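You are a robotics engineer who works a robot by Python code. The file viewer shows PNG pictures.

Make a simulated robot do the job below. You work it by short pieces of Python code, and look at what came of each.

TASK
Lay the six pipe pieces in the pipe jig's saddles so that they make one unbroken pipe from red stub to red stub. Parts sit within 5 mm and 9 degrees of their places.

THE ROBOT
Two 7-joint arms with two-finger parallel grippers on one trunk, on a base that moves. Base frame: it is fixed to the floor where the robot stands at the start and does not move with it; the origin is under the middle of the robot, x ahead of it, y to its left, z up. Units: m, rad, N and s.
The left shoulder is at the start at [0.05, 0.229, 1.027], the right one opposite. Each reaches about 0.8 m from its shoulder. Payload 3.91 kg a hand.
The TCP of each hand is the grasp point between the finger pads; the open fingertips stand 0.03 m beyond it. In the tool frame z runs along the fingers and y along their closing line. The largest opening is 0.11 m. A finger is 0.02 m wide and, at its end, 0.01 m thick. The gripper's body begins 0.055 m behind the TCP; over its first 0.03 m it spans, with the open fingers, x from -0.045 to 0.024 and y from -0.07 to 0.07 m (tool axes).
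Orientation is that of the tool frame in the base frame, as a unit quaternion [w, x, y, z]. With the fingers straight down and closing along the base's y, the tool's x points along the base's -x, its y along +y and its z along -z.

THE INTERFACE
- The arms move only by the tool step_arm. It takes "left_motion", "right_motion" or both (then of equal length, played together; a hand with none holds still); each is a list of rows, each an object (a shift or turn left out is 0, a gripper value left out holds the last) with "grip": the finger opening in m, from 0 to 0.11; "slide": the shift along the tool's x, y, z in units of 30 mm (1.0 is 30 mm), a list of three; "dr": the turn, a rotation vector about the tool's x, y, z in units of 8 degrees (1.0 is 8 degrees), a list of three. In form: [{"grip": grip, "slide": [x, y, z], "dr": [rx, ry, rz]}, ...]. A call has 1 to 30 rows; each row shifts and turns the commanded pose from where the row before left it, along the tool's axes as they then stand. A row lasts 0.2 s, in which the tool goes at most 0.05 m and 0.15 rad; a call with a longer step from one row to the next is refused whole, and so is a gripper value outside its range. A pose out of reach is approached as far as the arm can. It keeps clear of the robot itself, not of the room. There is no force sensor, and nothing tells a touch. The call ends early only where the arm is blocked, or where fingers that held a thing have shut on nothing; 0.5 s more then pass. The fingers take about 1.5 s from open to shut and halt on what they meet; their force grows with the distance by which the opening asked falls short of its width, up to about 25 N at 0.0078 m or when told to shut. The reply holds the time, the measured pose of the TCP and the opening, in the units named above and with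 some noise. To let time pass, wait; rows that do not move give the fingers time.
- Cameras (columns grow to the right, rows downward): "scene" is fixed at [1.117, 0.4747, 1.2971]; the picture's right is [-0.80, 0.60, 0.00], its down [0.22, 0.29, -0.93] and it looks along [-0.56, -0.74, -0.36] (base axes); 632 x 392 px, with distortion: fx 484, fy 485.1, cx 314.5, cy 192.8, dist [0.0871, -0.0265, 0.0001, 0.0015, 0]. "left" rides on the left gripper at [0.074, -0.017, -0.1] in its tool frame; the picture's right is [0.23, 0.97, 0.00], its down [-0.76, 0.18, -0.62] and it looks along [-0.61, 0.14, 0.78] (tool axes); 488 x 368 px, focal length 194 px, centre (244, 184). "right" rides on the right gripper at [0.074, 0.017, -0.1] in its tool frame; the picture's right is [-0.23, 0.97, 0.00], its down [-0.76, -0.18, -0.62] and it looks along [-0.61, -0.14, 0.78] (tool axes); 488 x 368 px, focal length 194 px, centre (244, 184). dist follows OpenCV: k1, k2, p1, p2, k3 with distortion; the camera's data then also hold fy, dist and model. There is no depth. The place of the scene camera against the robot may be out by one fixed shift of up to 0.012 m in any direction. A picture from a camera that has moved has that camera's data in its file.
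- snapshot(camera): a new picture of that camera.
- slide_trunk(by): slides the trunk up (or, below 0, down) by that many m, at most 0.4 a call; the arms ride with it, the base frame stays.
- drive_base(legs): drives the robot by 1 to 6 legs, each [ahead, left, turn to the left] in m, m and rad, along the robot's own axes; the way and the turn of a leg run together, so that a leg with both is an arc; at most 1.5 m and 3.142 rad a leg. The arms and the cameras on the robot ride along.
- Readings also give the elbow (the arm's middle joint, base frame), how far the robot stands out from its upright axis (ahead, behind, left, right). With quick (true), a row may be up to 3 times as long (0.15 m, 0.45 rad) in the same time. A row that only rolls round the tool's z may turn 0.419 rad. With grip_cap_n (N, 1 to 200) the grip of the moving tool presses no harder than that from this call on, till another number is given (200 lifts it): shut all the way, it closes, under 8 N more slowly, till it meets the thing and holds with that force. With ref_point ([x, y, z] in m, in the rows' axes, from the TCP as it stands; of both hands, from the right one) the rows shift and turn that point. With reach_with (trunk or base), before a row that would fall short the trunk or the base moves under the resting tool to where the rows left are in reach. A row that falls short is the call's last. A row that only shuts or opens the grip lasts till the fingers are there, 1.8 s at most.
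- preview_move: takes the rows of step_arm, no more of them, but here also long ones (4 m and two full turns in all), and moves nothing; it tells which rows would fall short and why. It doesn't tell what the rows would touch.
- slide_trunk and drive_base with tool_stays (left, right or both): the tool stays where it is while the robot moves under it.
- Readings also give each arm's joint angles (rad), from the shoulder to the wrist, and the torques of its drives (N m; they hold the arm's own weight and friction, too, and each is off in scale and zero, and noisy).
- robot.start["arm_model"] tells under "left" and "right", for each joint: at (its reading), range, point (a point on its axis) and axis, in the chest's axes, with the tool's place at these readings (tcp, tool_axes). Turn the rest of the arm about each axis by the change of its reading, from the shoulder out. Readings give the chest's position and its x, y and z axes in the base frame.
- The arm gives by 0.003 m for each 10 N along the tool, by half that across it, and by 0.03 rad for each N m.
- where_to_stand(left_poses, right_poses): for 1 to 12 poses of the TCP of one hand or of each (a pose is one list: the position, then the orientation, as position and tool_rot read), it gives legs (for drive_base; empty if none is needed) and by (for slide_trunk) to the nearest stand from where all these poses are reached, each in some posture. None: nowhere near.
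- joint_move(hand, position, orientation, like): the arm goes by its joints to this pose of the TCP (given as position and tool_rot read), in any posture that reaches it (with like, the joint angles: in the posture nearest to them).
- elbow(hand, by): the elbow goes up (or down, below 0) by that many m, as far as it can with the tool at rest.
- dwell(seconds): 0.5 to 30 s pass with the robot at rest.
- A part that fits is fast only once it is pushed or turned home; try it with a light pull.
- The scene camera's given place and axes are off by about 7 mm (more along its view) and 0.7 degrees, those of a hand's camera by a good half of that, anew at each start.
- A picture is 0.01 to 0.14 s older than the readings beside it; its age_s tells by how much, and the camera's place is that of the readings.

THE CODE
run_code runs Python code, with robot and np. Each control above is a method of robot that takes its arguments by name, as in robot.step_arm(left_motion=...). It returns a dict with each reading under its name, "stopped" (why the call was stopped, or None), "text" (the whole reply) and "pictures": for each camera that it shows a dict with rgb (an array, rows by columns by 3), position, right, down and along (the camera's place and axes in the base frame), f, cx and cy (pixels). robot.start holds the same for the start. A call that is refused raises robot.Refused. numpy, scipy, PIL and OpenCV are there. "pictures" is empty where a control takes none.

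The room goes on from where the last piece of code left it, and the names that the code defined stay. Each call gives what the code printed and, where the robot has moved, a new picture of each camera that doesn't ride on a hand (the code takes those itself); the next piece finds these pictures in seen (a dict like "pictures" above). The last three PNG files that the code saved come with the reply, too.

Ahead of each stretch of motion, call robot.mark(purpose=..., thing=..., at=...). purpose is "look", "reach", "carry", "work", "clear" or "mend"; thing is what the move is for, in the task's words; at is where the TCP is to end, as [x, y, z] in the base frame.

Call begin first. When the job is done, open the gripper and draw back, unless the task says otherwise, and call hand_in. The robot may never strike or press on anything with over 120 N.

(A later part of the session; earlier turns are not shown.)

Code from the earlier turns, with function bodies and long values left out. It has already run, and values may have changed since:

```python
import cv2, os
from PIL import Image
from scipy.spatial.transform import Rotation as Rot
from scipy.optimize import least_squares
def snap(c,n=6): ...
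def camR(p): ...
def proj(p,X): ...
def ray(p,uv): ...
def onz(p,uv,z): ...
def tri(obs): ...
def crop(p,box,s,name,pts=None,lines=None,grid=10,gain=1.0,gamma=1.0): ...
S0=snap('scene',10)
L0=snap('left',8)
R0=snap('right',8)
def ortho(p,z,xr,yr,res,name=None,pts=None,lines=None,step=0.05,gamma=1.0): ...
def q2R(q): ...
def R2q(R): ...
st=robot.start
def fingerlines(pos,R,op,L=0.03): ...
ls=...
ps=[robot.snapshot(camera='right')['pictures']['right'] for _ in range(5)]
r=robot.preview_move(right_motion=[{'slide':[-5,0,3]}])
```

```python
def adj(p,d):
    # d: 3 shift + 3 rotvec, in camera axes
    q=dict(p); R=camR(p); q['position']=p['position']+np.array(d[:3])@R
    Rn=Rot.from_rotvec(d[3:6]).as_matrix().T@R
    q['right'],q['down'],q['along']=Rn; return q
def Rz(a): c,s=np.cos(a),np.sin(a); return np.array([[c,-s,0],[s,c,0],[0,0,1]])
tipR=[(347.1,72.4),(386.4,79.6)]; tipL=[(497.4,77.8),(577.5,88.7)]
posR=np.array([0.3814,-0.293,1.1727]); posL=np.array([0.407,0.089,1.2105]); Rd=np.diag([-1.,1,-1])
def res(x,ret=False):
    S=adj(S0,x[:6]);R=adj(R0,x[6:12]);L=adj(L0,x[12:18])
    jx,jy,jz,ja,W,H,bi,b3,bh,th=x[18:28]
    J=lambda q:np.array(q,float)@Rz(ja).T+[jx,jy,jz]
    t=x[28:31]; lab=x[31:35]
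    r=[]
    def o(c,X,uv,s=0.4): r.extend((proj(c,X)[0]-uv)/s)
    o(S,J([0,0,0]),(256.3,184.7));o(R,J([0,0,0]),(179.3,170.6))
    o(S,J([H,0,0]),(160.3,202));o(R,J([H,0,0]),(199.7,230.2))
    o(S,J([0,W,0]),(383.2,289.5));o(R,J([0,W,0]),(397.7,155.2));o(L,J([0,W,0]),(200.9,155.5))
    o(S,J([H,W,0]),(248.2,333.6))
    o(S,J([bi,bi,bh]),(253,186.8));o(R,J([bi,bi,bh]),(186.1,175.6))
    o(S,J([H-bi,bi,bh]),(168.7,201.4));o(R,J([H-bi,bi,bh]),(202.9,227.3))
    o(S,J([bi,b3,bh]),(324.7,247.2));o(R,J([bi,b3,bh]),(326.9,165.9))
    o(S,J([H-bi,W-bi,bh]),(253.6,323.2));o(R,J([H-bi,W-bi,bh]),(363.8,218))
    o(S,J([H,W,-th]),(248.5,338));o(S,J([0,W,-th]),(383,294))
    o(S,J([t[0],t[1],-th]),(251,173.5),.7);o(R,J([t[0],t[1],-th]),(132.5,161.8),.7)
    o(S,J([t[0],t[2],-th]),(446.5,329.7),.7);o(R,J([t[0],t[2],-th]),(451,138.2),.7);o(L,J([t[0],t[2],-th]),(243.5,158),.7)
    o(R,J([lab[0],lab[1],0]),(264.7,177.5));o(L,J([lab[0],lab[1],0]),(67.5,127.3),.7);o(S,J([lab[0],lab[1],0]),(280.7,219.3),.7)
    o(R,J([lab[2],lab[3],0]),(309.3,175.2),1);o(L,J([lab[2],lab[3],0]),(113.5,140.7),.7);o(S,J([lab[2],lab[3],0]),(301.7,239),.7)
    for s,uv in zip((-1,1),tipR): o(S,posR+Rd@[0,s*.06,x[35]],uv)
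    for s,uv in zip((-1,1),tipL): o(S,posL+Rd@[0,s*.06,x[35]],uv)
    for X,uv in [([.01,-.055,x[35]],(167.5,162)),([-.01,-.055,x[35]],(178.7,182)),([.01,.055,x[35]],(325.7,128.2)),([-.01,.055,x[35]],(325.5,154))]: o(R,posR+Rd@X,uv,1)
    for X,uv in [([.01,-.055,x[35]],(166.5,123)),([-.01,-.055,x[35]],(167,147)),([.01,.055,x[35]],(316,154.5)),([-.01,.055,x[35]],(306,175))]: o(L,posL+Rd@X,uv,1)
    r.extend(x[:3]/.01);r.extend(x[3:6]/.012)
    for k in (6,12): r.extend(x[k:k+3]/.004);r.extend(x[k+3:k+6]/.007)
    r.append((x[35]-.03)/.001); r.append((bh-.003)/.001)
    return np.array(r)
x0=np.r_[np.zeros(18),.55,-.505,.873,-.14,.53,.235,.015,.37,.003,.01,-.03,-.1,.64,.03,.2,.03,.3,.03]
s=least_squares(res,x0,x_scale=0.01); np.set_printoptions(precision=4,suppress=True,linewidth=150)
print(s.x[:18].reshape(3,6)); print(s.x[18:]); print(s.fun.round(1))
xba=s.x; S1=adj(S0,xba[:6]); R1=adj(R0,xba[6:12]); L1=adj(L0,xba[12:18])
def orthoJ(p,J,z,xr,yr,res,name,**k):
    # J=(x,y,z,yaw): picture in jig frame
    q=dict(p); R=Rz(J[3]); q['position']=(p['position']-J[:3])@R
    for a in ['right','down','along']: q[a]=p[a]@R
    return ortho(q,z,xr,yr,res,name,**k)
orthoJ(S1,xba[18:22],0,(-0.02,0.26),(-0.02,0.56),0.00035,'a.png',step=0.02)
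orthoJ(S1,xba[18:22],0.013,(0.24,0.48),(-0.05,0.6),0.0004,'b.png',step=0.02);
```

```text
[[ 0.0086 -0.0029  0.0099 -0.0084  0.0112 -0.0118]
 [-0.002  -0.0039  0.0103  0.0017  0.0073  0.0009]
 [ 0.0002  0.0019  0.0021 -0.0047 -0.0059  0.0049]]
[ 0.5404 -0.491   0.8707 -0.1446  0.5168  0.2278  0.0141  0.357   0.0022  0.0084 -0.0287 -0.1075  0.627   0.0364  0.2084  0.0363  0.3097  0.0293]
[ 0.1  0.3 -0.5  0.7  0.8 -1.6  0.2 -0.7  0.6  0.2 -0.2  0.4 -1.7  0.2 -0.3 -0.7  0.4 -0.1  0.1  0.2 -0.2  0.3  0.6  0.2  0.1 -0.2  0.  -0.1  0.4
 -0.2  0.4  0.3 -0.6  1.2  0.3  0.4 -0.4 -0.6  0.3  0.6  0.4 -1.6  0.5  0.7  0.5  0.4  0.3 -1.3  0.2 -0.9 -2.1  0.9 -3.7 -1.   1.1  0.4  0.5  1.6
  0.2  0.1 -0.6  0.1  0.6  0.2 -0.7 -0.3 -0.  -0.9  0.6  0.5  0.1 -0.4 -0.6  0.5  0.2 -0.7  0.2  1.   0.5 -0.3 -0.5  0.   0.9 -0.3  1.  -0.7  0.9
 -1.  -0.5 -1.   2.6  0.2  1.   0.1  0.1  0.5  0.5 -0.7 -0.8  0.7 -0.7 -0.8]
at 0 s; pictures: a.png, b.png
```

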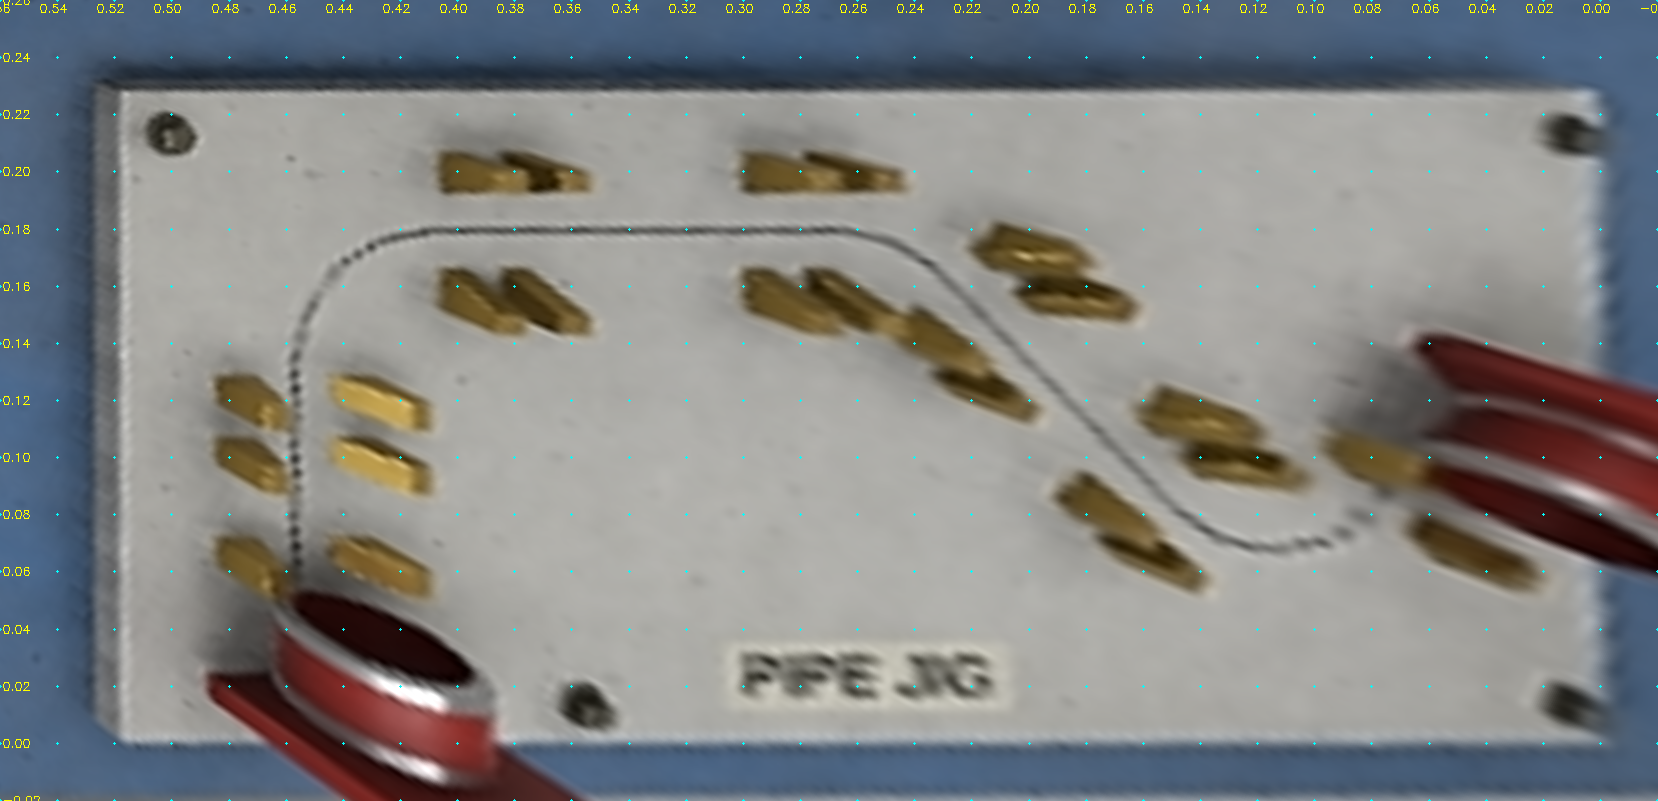

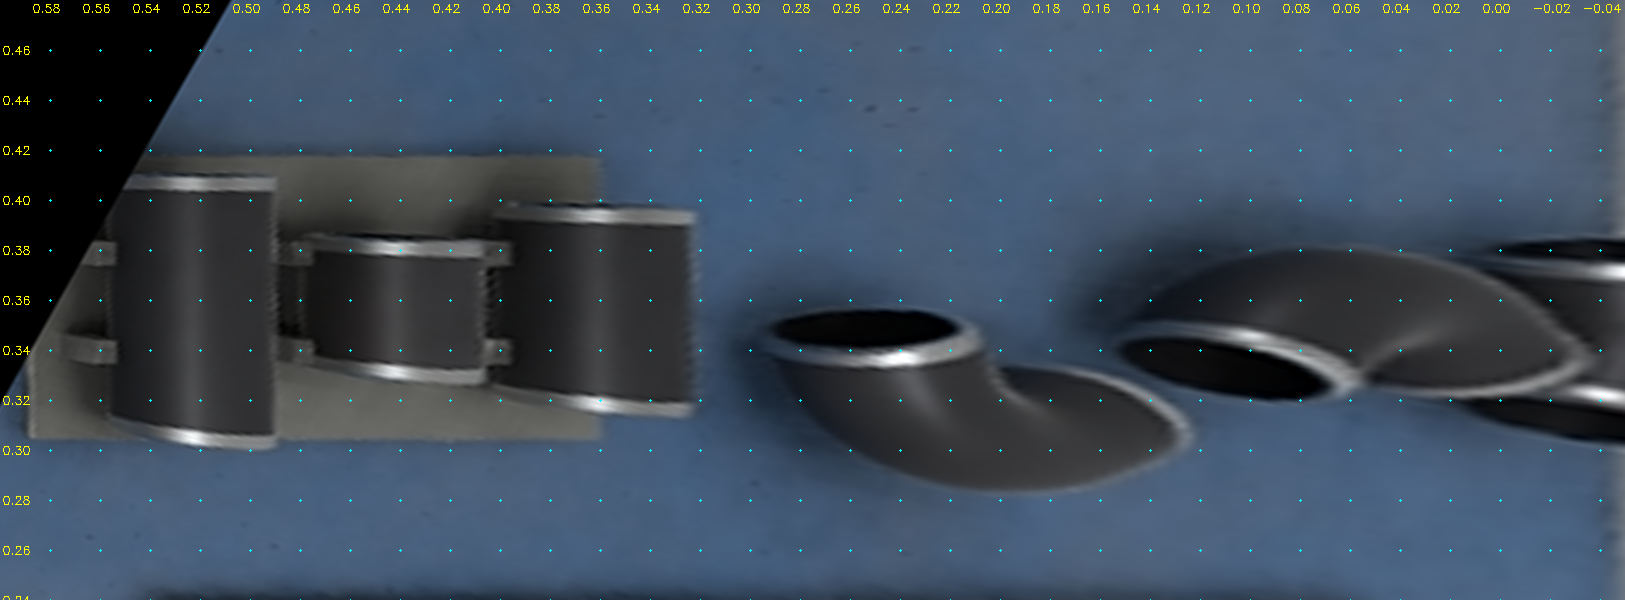

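```python
from scipy.ndimage import map_coordinates, gaussian_filter1d, gaussian_filter
import copy, time
PAR=dict(cs=xba[:6].copy(),cr=xba[6:12].copy(),cl=xba[12:18].copy(),J=xba[18:22].copy(),plate=np.array([xba[23],xba[22],0.008]),
 B0=np.array([.057,.457]),slots=np.array([.057,.105,.081]),e90=np.array([.0655,.05]),e45=np.array([.044,.05]),
 gap=np.array([.002,.002,.002,.002,.002]), # short,long,med,e90,e45 (slot minus piece)
 pipe=np.array([.0205,.0215,.005,.0185]),hz=np.array([.026]),sad=np.array([.011,.008,.013,.027,.022,.015]),stub=np.array([.001,.001]))
def cl(kind,Q,s):
    # centre line in the piece frame; s in [-1,1]
    s=np.asarray(s,float)
    if kind in 'SLM':
        i='SLM'.index(kind); h=(Q['slots'][i]-Q['gap'][i])/2
        return np.c_[s*h,0*s,0*s],np.c_[1+0*s,0*s,0*s],h
    th=np.pi/2 if kind=='E' else np.pi/4
    leg,R=Q['e90' if kind=='E' else 'e45']; g=Q['gap'][3 if kind=='E' else 4]
    T=leg-R*np.tan(th/2)-g/2; h=R*th/2+T; d=s*h
    a=np.clip(d/R,-th/2,th/2); e=d-a*R
    t=np.c_[np.cos(a),np.sin(a),0*a]
    return np.c_[R*np.sin(a),R*(1-np.cos(a)),0*a]+t*e[:,None],t,h
ROUTE=[('S',0),('E',-1),('L',0),('F',-1),('M',0),('E',1)]
def slots(Q):
    # piece frames (R,p) in the jig frame, and sign of travel
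    Q0=dict(Q); Q0['gap']=np.zeros(5)
    p=np.r_[Q['B0'],Q['hz']]; a=0.; out=[]; joints=[(p.copy(),a)]
    for k,turn in ROUTE:
        th={'E':np.pi/2,'F':np.pi/4}.get(k,0)*turn
        c,t,h=cl(k,Q0,[-1,1]); sg=1 if turn>=0 else -1
        yaw=a+th/2+(0 if sg>0 else np.pi); R=Rz(yaw)
        c0,c1=(c[0],c[1]) if sg>0 else (c[1],c[0])
        o=p-R@c0; p=o+R@c1; a+=th; out.append((o,yaw,sg)); joints.append((p.copy(),a))
    return out,joints,Q0
def J2W(Q,X): return np.asarray(X)@Rz(Q['J'][3]).T+Q['J'][:3]
def W2J(Q,X): return (np.asarray(X)-Q['J'][:3])@Rz(Q['J'][3])
EZ=np.array([0,0,1.])
def ring(c,t,r,n=28,up=EZ):
    a=np.arange(n)*2*np.pi/n; u=np.cross(up,t); u/=np.linalg.norm(u); v=np.cross(t,u)
    N=np.outer(np.cos(a),u)+np.outer(np.sin(a),v)
    return c+r*N,-np.outer(np.sin(a),u)+np.outer(np.cos(a),v),N
def seg(a,b,n,m=0.2):
    a=np.array(a,float);b=np.array(b,float); s=np.linspace(m,1-m,n) if n>1 else np.array([.5])
    return a+np.outer(s,b-a),np.tile((b-a)/np.linalg.norm(b-a),(n,1))
def tubemesh(c,t,r,up=EZ,n=14):
    rings=[ring(ci,ti,r,n,up)[0] for ci,ti in zip(c,t)]; T=[]
    for A,B in zip(rings[:-1],rings[1:]):
        A2=np.roll(A,1,0);B2=np.roll(B,1,0); T+= [np.stack([A,B,A2],1),np.stack([B,B2,A2],1)]
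    for A,ci in ((rings[0],c[0]+t[0]*.002),(rings[-1],c[-1]-t[-1]*.002)): T.append(np.stack([A,np.roll(A,1,0),np.tile(ci,(n,1))],1))
    return np.concatenate(T)
def prism(V):
    F=[(0,1,2,3),(4,5,6,7),(0,1,5,4),(1,2,6,5),(2,3,7,6),(3,0,4,7)]
    return np.array([[V[f[0]],V[f[i]],V[f[i+1]]] for f in F for i in (1,2)])
PF=[(0,1,2,3),(4,5,6,7),(0,1,5,4),(1,2,6,5),(2,3,7,6),(3,0,4,7)]
PE=[(0,1),(1,2),(2,3),(3,0),(4,5),(5,6),(6,7),(7,4),(0,4),(1,5),(2,6),(3,7)]
PEF=np.array([[i for i,f in enumerate(PF) if a in f and b in f] for a,b in PE]); PEa=np.array(PE); PFa=np.array(PF)
def saddles(Q):
    sl,jo,Q0=slots(Q); d,w,u0,u1,u2,hs=Q['sad']; out=[]
    for i in range(6):
        for (p,a),sg in ((jo[i],1),(jo[i+1],-1)):
            for s in (-1,1):
                V=np.array([[sg*d+e*w/2,s*u,z] for e in (-1,1) for u,z in ((u0,0),(u1,0),(u1,hs),(u2,hs))])
                out.append(V@Rz(a).T+[p[0],p[1],0])
    return J2W(Q,np.array(out))
def stubs(Q):
    sl,jo,Q0=slots(Q); out=[]
    for (p,a),sg,g in ((jo[0],1,Q['stub'][0]),(jo[6],-1,Q['stub'][1])):
        t=Rz(a)[:,0]*sg; out.append((J2W(Q,p-t*g),Rz(Q['J'][3])@t))
    return out
def jig_samples(Q,C):
    # returns points, tangents, type (0 edge,1 ridge), ok
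    out=[]; H,W,th=Q['plate']; RJ=Rz(Q['J'][3])
    def add(X,T,ty,ok=None): out.append((X,T,np.full(len(X),ty),np.ones(len(X),bool) if ok is None else ok))
    c=J2W(Q,[[0,0,0],[H,0,0],[H,W,0],[0,W,0]])
    for i in range(4): add(*seg(c[i],c[(i+1)%4],20 if i%2==0 else 44,0.03),2)
    sl,jo,Q0=slots(Q)
    for (k,_),(o,yaw,sg) in zip(ROUTE,sl):
        c,t,h=cl(k,Q0,np.linspace(-.95,.95,20)); R=Rz(yaw)
        add(J2W(Q,c@R.T+[o[0],o[1],0.0002]),t@R.T@RJ.T,1)
    V=saddles(Q); cen=V.mean(1,keepdims=True)
    fc=V[:,PFa].mean(2); fn=np.cross(V[:,PFa[:,1]]-V[:,PFa[:,0]],V[:,PFa[:,2]]-V[:,PFa[:,1]]); fn*=np.sign(((fc-cen)*fn).sum(2))[...,None]
    fr=((C-fc)*fn).sum(2)>0; sil=fr[:,PEF[:,0]]!=fr[:,PEF[:,1]]
    A=V[:,PEa[:,0]];B=V[:,PEa[:,1]]; T=(B-A)/np.linalg.norm(B-A,axis=2,keepdims=True)
    for f in (.38,.62): add((A+f*(B-A)).reshape(-1,3),T.reshape(-1,3),3,sil.ravel())
    r,rc,wc,ri=Q['pipe']
    for c,t in stubs(Q):
        X,T,N=ring(c,t,ri); add(X,T,4,np.full(len(X),(C-c)@t/np.linalg.norm(C-c)>0.2))
        X,T,N=ring(c-t*wc,t,rc); v=C-X; v/=np.linalg.norm(v,axis=1)[:,None]; add(X,T,5,(v*N).sum(1)>0.3)
    return [np.concatenate(z) for z in zip(*out)]
def jig_mesh(Q):
    T=[prism(V.mean(0)+(V-V.mean(0))*.98) for V in saddles(Q)]
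    for c,t in stubs(Q):
        T.append(tubemesh(np.array([c-t*.03,c]),np.array([t,t]),Q['pipe'][0]))
        u=np.cross(EZ,t); c0=c.copy(); c0[2]=Q['J'][2]
        T.append(prism(np.array([c0-t*e+u*a+EZ*z for e in (.028,.037) for a,z in ((-.032,0),(.032,0),(.032,.062),(-.032,.062))])))
    return np.concatenate(T)
def piece_samples(Q,C,kind,R,p):
    out=[]; r,rc,wc,ri=Q['pipe']; Cl=(C-p)@R
    def add(X,T,ty,ok): out.append((X@R.T+p,T@R.T,np.full(len(X),ty),ok))
    h=cl(kind,Q,[0])[2]; n=10 if kind=='S' else 20
    c,t,h=cl(kind,Q,np.linspace(-1,1,n)*(h-.008)/h)
    d=Cl-c; dp=d-t*(d*t).sum(1)[:,None]; L=np.linalg.norm(dp,axis=1); e1=dp/L[:,None]; e2=np.cross(t,e1); ca=np.clip(r/L,0,1); sa=np.sqrt(1-ca**2)
    for s in (-1,1): add(c+r*(e1*ca[:,None]+s*e2*sa[:,None]),t,6,L/np.linalg.norm(d,axis=1)>0.25)
    c,t,h=cl(kind,Q,[-1,1])
    for ci,ti in ((c[0],-t[0]),(c[1],t[1])):
        f=(Cl-ci)@ti/np.linalg.norm(Cl-ci)
        X,T,N=ring(ci,ti,ri); add(X,T,4,np.full(len(X),f>0.2))
        X,T,N=ring(ci-ti*wc,ti,rc if f>0 else rc); v=Cl-X; v/=np.linalg.norm(v,axis=1)[:,None]; vn=(v*N).sum(1); add(X,T,5,vn>0.25)
        X,T,N=ring(ci,ti,rc); add(X,T,7,(vn>0.2)&(f<0.0))
    return [np.concatenate(z) for z in zip(*out)]
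def piece_mesh(Q,kind,R,p):
    c,t,h=cl(kind,Q,np.linspace(-1,1,2 if kind in 'SLM' else 11))
    return tubemesh(c,t,Q['pipe'][0]*.99)@R.T+p
def visible(X,C,M,eps=0.003):
    if len(M)==0: return np.ones(len(X),bool)
    D=X-C; L=np.linalg.norm(D,axis=1); D=D/L[:,None]
    e1=M[:,1]-M[:,0]; e2=M[:,2]-M[:,0]; s=C-M[:,0]; q=np.cross(s,e1)
    det=D@np.cross(e2,e1).T; det[np.abs(det)<1e-14]=1e-14
    u=D@np.cross(e2,s).T/det; v=D@q.T/det; t=(e2*q).sum(1)/det
    return ~((u>=0)&(v>=0)&(u+v<=1)&(t>0)&(t<L[:,None]-eps)).any(1)
def ppose(Q,key):
    # key 'p_<kind><tag>': x,y,z in the jig frame, yaw, then two tilts
    v=Q[key]; R=Rz(Q['J'][3]+v[3])
    if len(v)>4: R=R@Rot.from_rotvec([v[4],v[5],0]).as_matrix()
    return R,J2W(Q,v[:3])
PAR.update(p_L0=np.array([.36,.54,.018,0]),p_S0=np.array([.36,.457,.018,0]),p_M0=np.array([.36,.375,.018,0]),
 p_E1=np.array([.305,.225,.0135,0]),p_E2=np.array([.358,.06,.0135,0]),p_F0=np.array([.345,-.055,.0135,0]))
# first guesses of the elbows from their end centres
for key,a,b in [('p_E1',(120.2,260.3),(134,236)),('p_E2',(116.7,225.3),(105.5,209.5)),('p_F0',(80.8,201.5),(116.8,197.8))]:
    A,B=W2J(PAR,onz(S1,[a,b],PAR['J'][2]+.0135)); print(key,A,B,np.linalg.norm(A-B))
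    c=cl(key[2],PAR,[1])[0][0]; d=(B-A)/np.linalg.norm(B-A); inw={'p_E1':[1,0,0],'p_E2':[-1,0,0],'p_F0':[0,1,0]}[key]
    if np.cross(EZ,d)@inw<0: d=-d
    PAR[key][:2]=((A+B)/2-np.cross(EZ,d)*c[1])[:2]; PAR[key][3]=np.arctan2(d[1],d[0])
VIEWS={}
def addview(name,p,cam,pieces,mask=None,jig=True,tool=None,op=None,sig=(0.0007,0.002),w=1.):
    VIEWS[name]=dict(p=p,cam=cam,pieces=list(pieces),mask=mask,jig=jig,tool=tool,op=op,sig=sig,w=w)
    if cam!='cs': PAR['v_'+name]=np.zeros(6)
def viewcam(Q,name):
    v=VIEWS[name]; p=v['p']
    if v['cam']!='cs': p=adj(p,Q['v_'+name])
    return adj(p,Q[v['cam']])
def samples(Q,name):
    v=VIEWS[name]; cam=viewcam(Q,name); C=cam['position']; parts=[]
    if v['jig']: parts.append(jig_samples(Q,C))
    for k in v['pieces']: parts.append(piece_samples(Q,C,k[2],*ppose(Q,k)))
    ids=np.concatenate([np.full(len(z[0]),i-(1 if v['jig'] else 0)) for i,z in enumerate(parts)])
    return cam,[np.concatenate(z) for z in zip(*parts)]+[ids]
def vis_samples(Q,name):
    v=VIEWS[name]; cam,(X,T,ty,ok,ids)=samples(Q,name); C=cam['position']
    M=np.concatenate([jig_mesh(Q)]+[piece_mesh(Q,k[2],*ppose(Q,k)) for k in v['pieces']]+([v['occ']] if v.get('occ') is not None else []))
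    uv=proj(cam,X); h,w=cam['rgb'].shape[:2]
    ok=ok&((X-C)@cam['along']>0.02)&(uv[:,0]>4)&(uv[:,0]<w-5)&(uv[:,1]>4)&(uv[:,1]<h-5)
    i=np.where(ok)[0]
    if v['mask'] is not None: i=i[~v['mask'][np.round(uv[i,1]).astype(int),np.round(uv[i,0]).astype(int)]]
    i=i[visible(X[i],C,M)]
    t=proj(cam,X[i]+T[i]*1e-4)-uv[i]; t/=np.linalg.norm(t,axis=1)[:,None]
    return cam,i,uv[i],np.c_[-t[:,1],t[:,0]],ty[i],ids[i]
def show(name,box,s,fn,Q=None,gamma=0.75,meas=False):
    Q=Q or PAR; cam,i,uv,n,ty,ids=vis_samples(Q,name); t=np.c_[n[:,1],-n[:,0]]
    crop(cam,box,s,fn,lines=[np.array([a-b*.5,a+b*.5]) for a,b in zip(uv,t)],gamma=gamma,grid=20)
ALL0=['p_L0','p_S0','p_M0','p_E1','p_E2','p_F0']
addview('S0',S0,'cs',ALL0)
show('S0',(150,160,400,345),6,'a.png'); show('S0',(60,175,220,392),6,'b.png')
```

```text
p_E1 [0.3489 0.2558 0.0135] [0.3131 0.175  0.0135] 0.08837584473288189
p_E2 [0.3332 0.1136 0.0135] [0.3412 0.0257 0.0135] 0.08829202015229883
p_F0 [ 0.38   -0.0414  0.0135] [ 0.3116 -0.0293  0.0135] 0.06945379609250604
at 0 s; pictures: a.png, b.png
```

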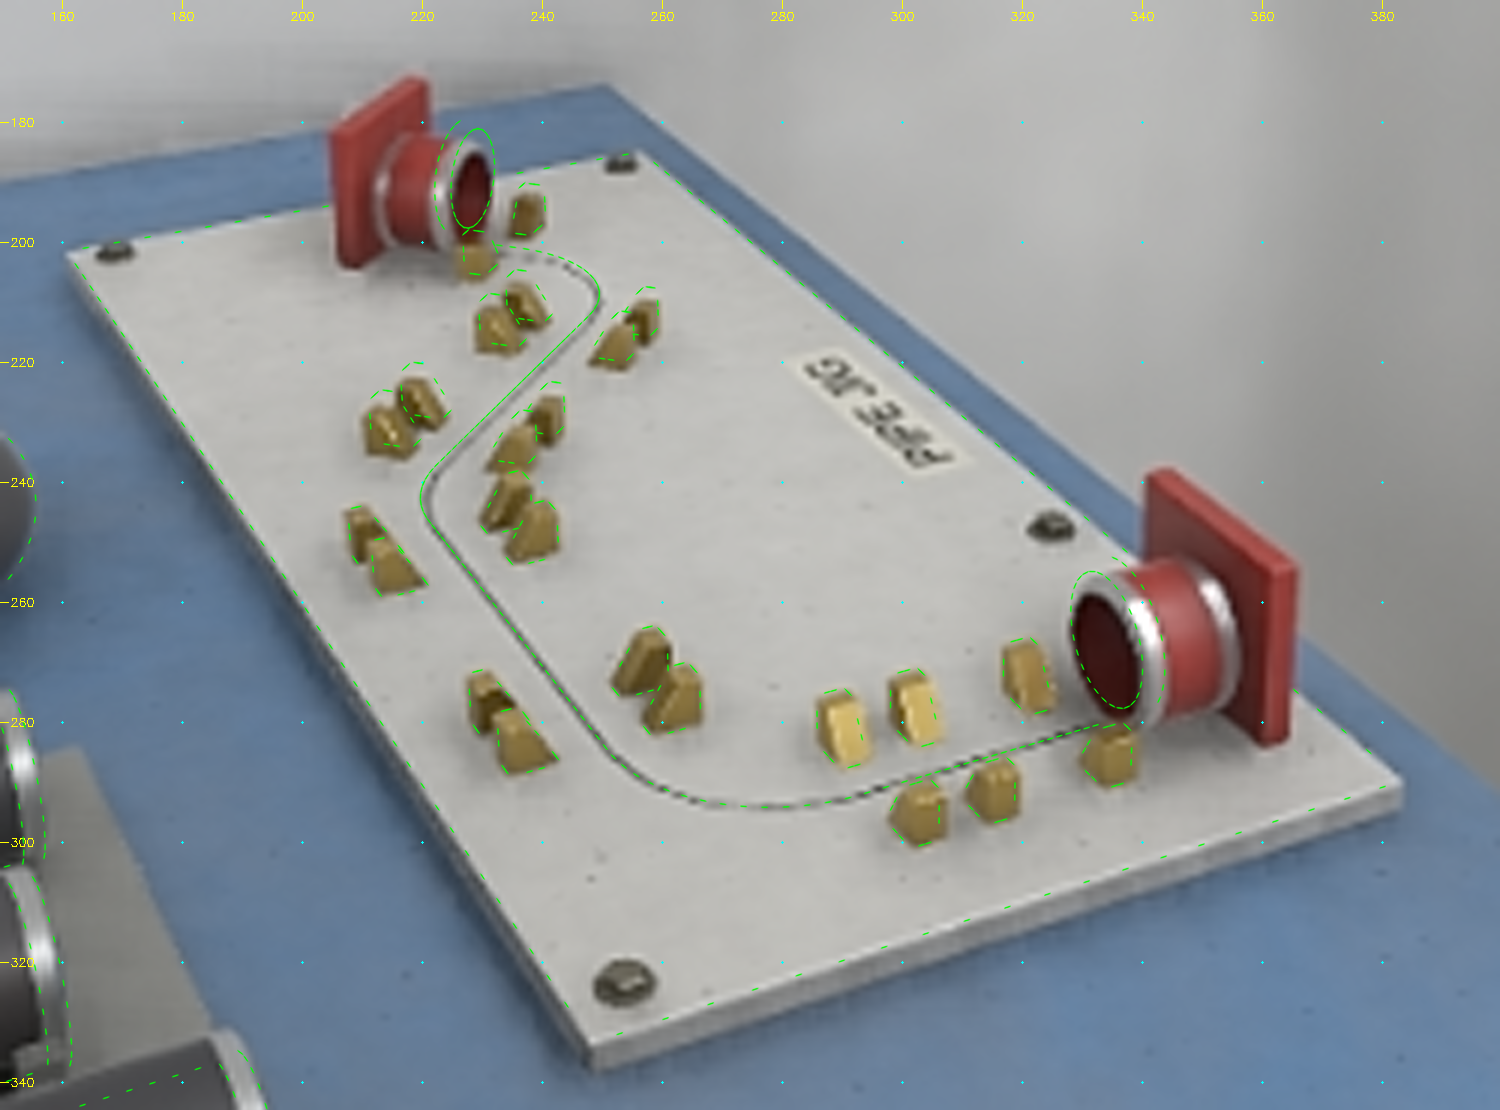

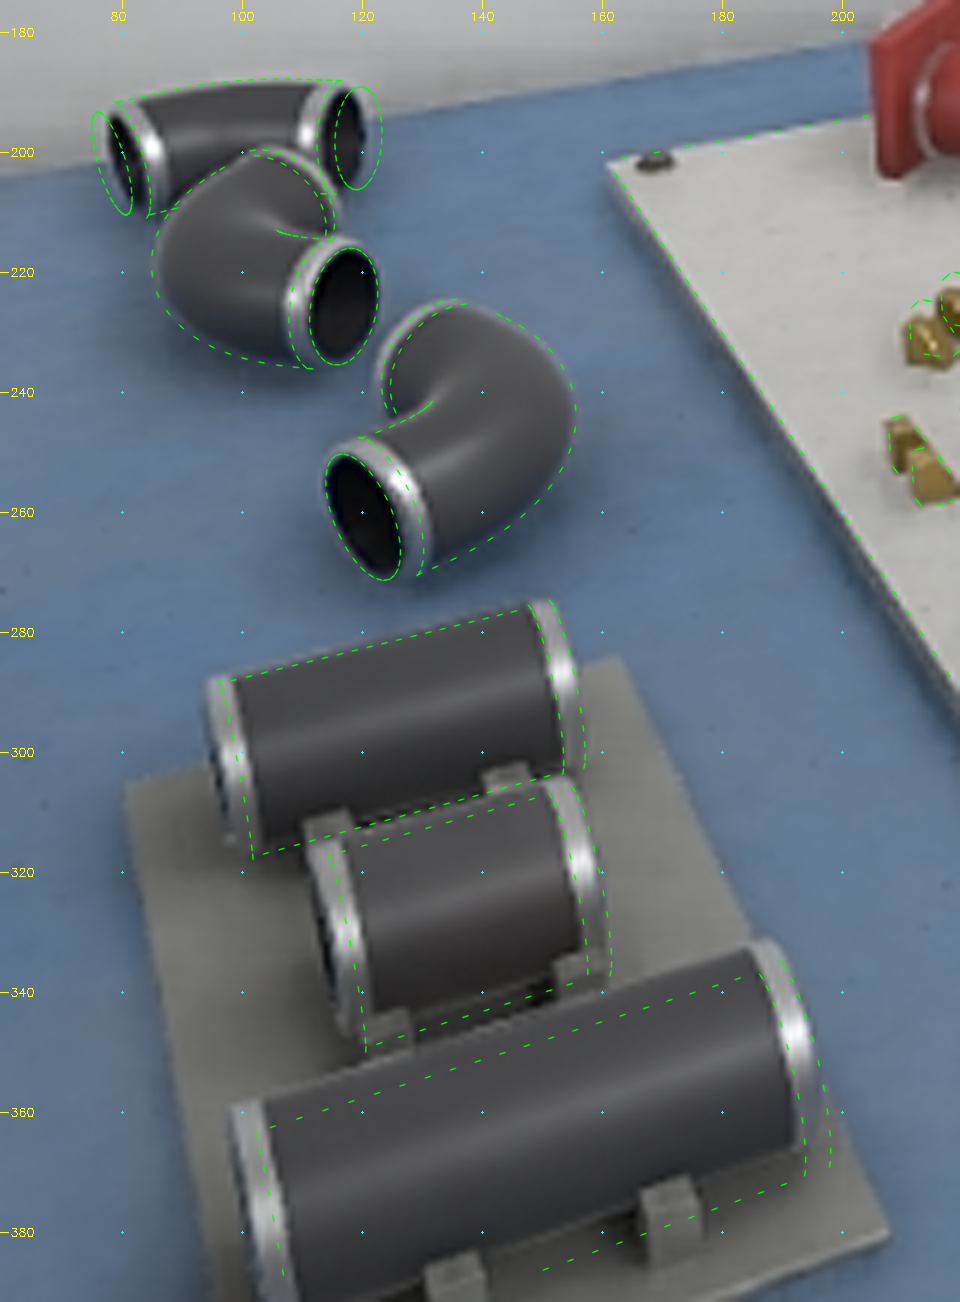

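```python
NOM={}
for cam,p,pos in (('cr',R0,[.074,.017,-.1]),('cl',L0,[.074,-.017,-.1])):
    s=1 if cam=='cr' else -1
    M=np.array([[-.2266*s,.974,0],[-.7608,-.1772*s,-.6243],[-.6081,-.1413*s,.7812]]); u,_,vt=np.linalg.svd(M); M=u@vt
    NOM[cam]=dict(position=np.array(pos),right=M[0],down=M[1],along=M[2],f=p['f'],cx=p['cx'],cy=p['cy'])
def toolcam(Q,cam): return adj(NOM[cam],Q[cam])
def gripmask(cam,op,grow=4):
    m=np.zeros((368,488),np.uint8); tc=toolcam(PAR,cam)
    for s in (-1,1):
        for z0,z1,th in ((.0,.03,.011),(-.06,.004,.019)):
            V=np.array([[x,s*(op/2+y),z] for x in (-.0105,.0105) for y in (0,th) for z in (z0,z1)])
            cv2.fillConvexPoly(m,cv2.convexHull(np.round(proj(tc,V)).astype(np.int32)),1)
    poly=[(0,368),(0,340),(28,330),(64,272),(80,252),(110,250),(112,256),(405,214),(408,205),(440,200),(488,230),(488,368)] if cam=='cr' else [(0,368),(0,260),(20,222),(65,179),(100,186),(385,233),(395,236),(430,290),(488,340),(488,368)]
    cv2.fillPoly(m,[np.array(poly,np.int32)],1)
    return cv2.dilate(m,np.ones((2*grow+1,2*grow+1),np.uint8))>0
def measure(Q,name,rad):
    cam,i,uv,n,ty,ids=vis_samples(Q,name); v=VIEWS[name]
    if 'img' not in v: v['img']=[gaussian_filter(cam['rgb'][...,c].astype(float),0.5) for c in range(3)]
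    ds=0.2; s=np.arange(-rad-2.4,rad+2.41,ds); t=np.c_[n[:,1],-n[:,0]]
    prof=0
    for o in (-.7,0,.7):
        G=uv[:,None]+s[None,:,None]*n[:,None]+o*t[:,None]
        prof=prof+np.stack([map_coordinates(c,[G[...,1],G[...,0]],order=3,mode='nearest') for c in v['img']],-1)/3
    d=gaussian_filter1d(prof,1.5,axis=1,order=1)/ds; g=np.linalg.norm(d,axis=2)/np.sqrt(3)
    g[ty==3]=np.abs(d[ty==3][...,2])
    g[ty==1]=(gaussian_filter1d(prof.mean(2),3.5,axis=1,order=2)/ds**2)[ty==1]
    pk=np.zeros_like(g,bool); pk[:,1:-1]=(g[:,1:-1]>g[:,:-2])&(g[:,1:-1]>=g[:,2:]); pk&=(np.abs(s)<=rad)
    sc=np.where(pk,g*np.exp(-.5*(s/(rad*.8))**2),0); j=sc.argmax(1).clip(1,len(s)-2); a=np.arange(len(j))
    g0,g1,g2=g[a,j-1],g[a,j],g[a,j+1]; off=s[j]+ds*.5*(g0-g2)/np.minimum(g0-2*g1+g2,-1e-9)
    ok=(sc.max(1)>0)&(g1>4)
    w=np.clip(g1/15,0.3,1)*v['w']
    return dict(i=i[ok],uv=(uv+off[:,None]*n)[ok],n=n[ok],w=w[ok],ty=ty[ok],ids=ids[ok])
def vres(Q,name,m):
    cam,Z=samples(Q,name); return ((proj(cam,Z[0][m['i']])-m['uv'])*m['n']).sum(1)
TIPOBS=[(posR+Rd@[0,s*.06,.0295],uv) for s,uv in zip((-1,1),tipR)]+[(posL+Rd@[0,s*.06,.0295],uv) for s,uv in zip((-1,1),tipL)]
FOBS={'cr':[([.01,-.055,.0295],(167.5,162)),([-.01,-.055,.0295],(178.7,182)),([.01,.055,.0295],(325.7,128.2)),([-.01,.055,.0295],(325.5,154))],
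'cl':[([.01,-.055,.0295],(166.5,123)),([-.01,-.055,.0295],(167,147)),([.01,.055,.0295],(316,154.5)),([-.01,.055,.0295],(306,175))]}
EXTRA=[]
def priors(Q):
    r=[Q['cs'][:3]/.01,Q['cs'][3:]/.012]
    for c in ('cr','cl'):
        r+=[Q[c][:3]/[.004,.004,.007],Q[c][3:]/.007]; tc=toolcam(Q,c)
        r+=[(proj(tc,X)[0]-uv)/1. for X,uv in FOBS[c]]
    S=adj(S0,Q['cs']); r+=[(proj(S,X)[0]-uv)/.5 for X,uv in TIPOBS]
    for n,v in VIEWS.items():
        if v['cam']!='cs': r+=[Q['v_'+n][:3]/v['sig'][0],Q['v_'+n][3:]/v['sig'][1]]
    r.append([(Q[k][2]-(Q['pipe'][1]-Q['plate'][2]))/.0005 for k in ('p_E1','p_E2','p_F0')])
    r.append([(Q['p_L0'][2]-Q['p_S0'][2])/.0005,(Q['p_M0'][2]-Q['p_S0'][2])/.0005,(Q['p_S0'][2]-.018)/.005,(Q['plate'][2]-.008)/.0003])
    r.append((Q['gap']-Q['gap'].mean())/.0005); r.append([(Q['stub'][0]-Q['stub'][1])/.0005])
    for f in EXTRA: r.append(f(Q))
    return np.concatenate([np.ravel(a) for a in r])
def fit(names,keys,rads=(3,2,1.5),sig=0.5,its=2,verbose=True):
    global COV
    idx=[(k,j) for k in keys for j in range(len(PAR[k]))]
    for rad in rads:
        ms={n:measure(PAR,n,rad) for n in names}
        for it in range(its):
            r0={n:vres(PAR,n,ms[n]) for n in names}; p0=priors(PAR)
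            Jm={n:np.zeros((len(r0[n]),len(idx))) for n in names}; Jp=np.zeros((len(p0),len(idx)))
            for c,(k,j) in enumerate(idx):
                h=1e-6; PAR[k][j]+=h
                for n in names:
                    v=VIEWS[n]
                    if (k[:2]=='v_' and k!='v_'+n) or (k[:2]=='p_' and k not in v['pieces']) or (k in('cs','cr','cl') and k!=v['cam']): continue
                    Jm[n][:,c]=(vres(PAR,n,ms[n])-r0[n])/h
                Jp[:,c]=(priors(PAR)-p0)/h; PAR[k][j]-=h
            A=np.concatenate([Jm[n] for n in names]); b=np.concatenate([r0[n] for n in names]); w0=np.concatenate([ms[n]['w'] for n in names])/sig
            dx=np.zeros(len(idx))
            for _ in range(8):
                e=b+A@dx; w=w0**2/(1+(e/(rad*.25))**2)
                Hs=A.T@(A*w[:,None])+Jp.T@Jp+np.eye(len(idx))*10; dx=-np.linalg.solve(Hs,A.T@(w*b)+Jp.T@p0)
            for c,(k,j) in enumerate(idx): PAR[k][j]+=dx[c]
    sd=np.sqrt(np.diag(np.linalg.inv(Hs)))
    if verbose:
        for k in keys: print(k,PAR[k],'+-',np.round(1000*np.array([sd[c] for c,(kk,j) in enumerate(idx) if kk==k]),1))
        for n in names: e=vres(PAR,n,ms[n]); print(n,len(e),'mad',np.median(np.abs(e)).round(3))
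    return ms
addview('R0',R0,'cr',[],gripmask('cr',.11),w=.7); addview('L0',L0,'cl',['p_E2'],gripmask('cl',.11),w=.5)
PAR['e45'][0]=.040; PAR['hz'][0]=.022; PAR['pipe'][:]=[.020,.021,.005,.018]; PAR['slots'][2]=.082
PAR['p_L0'][1]=.535;PAR['p_S0'][1]=.452;PAR['p_M0'][1]=.372
GEO=['J','plate','B0','slots','e90','e45','gap','pipe','hz','sad','stub']
t0=time.time(); ms=fit(['S0','R0','L0'],['cs','cr','cl','v_R0','v_L0']+GEO+ALL0,rads=(3,2,1.5,1.2)); print(time.time()-t0)
show('S0',(150,160,400,345),6,'a.png'); show('S0',(60,175,220,392),6,'b.png'); show('R0',(165,140,410,245),7,'c.png')
```

```text
cs [ 0.0082 -0.0023  0.0095 -0.0083  0.0114 -0.0124] +- [3.6 1.2 2.5 1.  3.2 1.5]
cr [-0.0016 -0.0024  0.0109  0.0046  0.0063  0.0003] +- [0.7 0.6 0.8 3.  3.6 2.9]
cl [ 0.002   0.0033  0.0027  0.001  -0.0075  0.0022] +- [0.6 0.7 0.9 3.9 2.9 2.7]
v_R0 [ 0.0002 -0.0002 -0.      0.0006  0.0008 -0.0001] +- [0.7 0.7 0.7 1.9 1.9 1.9]
v_L0 [ 0.      0.     -0.0002  0.0002 -0.0006  0.0004] +- [0.6 0.7 0.7 1.9 1.9 1.9]
J [ 0.5407 -0.491   0.8703 -0.1443] +- [1.1 1.8 1.1 3.2]
plate [0.2286 0.5184 0.008 ] +- [0.8 1.6 0.3]
B0 [0.0571 0.4575] +- [0.4 1.4]
slots [0.0566 0.1062 0.0811] +- [0.3 0.4 0.4]
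e90 [0.066  0.0503] +- [0.2 0.7]
e45 [0.0386 0.0604] +- [0.2 4.5]
gap [0.0034 0.0035 0.0033 0.0037 0.0031] +- [0.5 0.6 0.6 0.6 0.5]
pipe [0.0211 0.0212 0.0056 0.0177] +- [0.1 0.3 0.2 0.1]
hz [0.0209] +- [0.3]
sad [0.0108 0.0094 0.013  0.0275 0.0211 0.0137] +- [0.1 0.2 0.2 0.2 0.3 0.2]
stub [0.0009 0.0008] +- [0.3 0.3]
p_L0 [ 0.3592  0.532   0.0186 -0.0147] +- [ 1.3  3.5  2.5 10.5]
p_S0 [0.3593 0.4533 0.0186 0.0006] +- [ 1.3  3.8  2.4 14.3]
p_M0 [0.3594 0.3763 0.0187 0.0088] +- [ 1.3  4.2  2.5 12.4]
p_E1 [ 0.3094  0.2232  0.0132 -1.9448] +- [1.  1.7 0.6 5.7]
p_E2 [0.3599 0.069  0.0133 1.6218] +- [1.2 1.8 0.6 5.8]
p_F0 [ 0.3448 -0.0425  0.0133 -0.1537] +- [ 1.1  2.1  0.6 10.3]
S0 1031 mad 0.103
R0 392 mad 0.121
L0 258 mad 0.168
5.584773063659668
at 0 s; pictures: a.png, b.png, c.png
```

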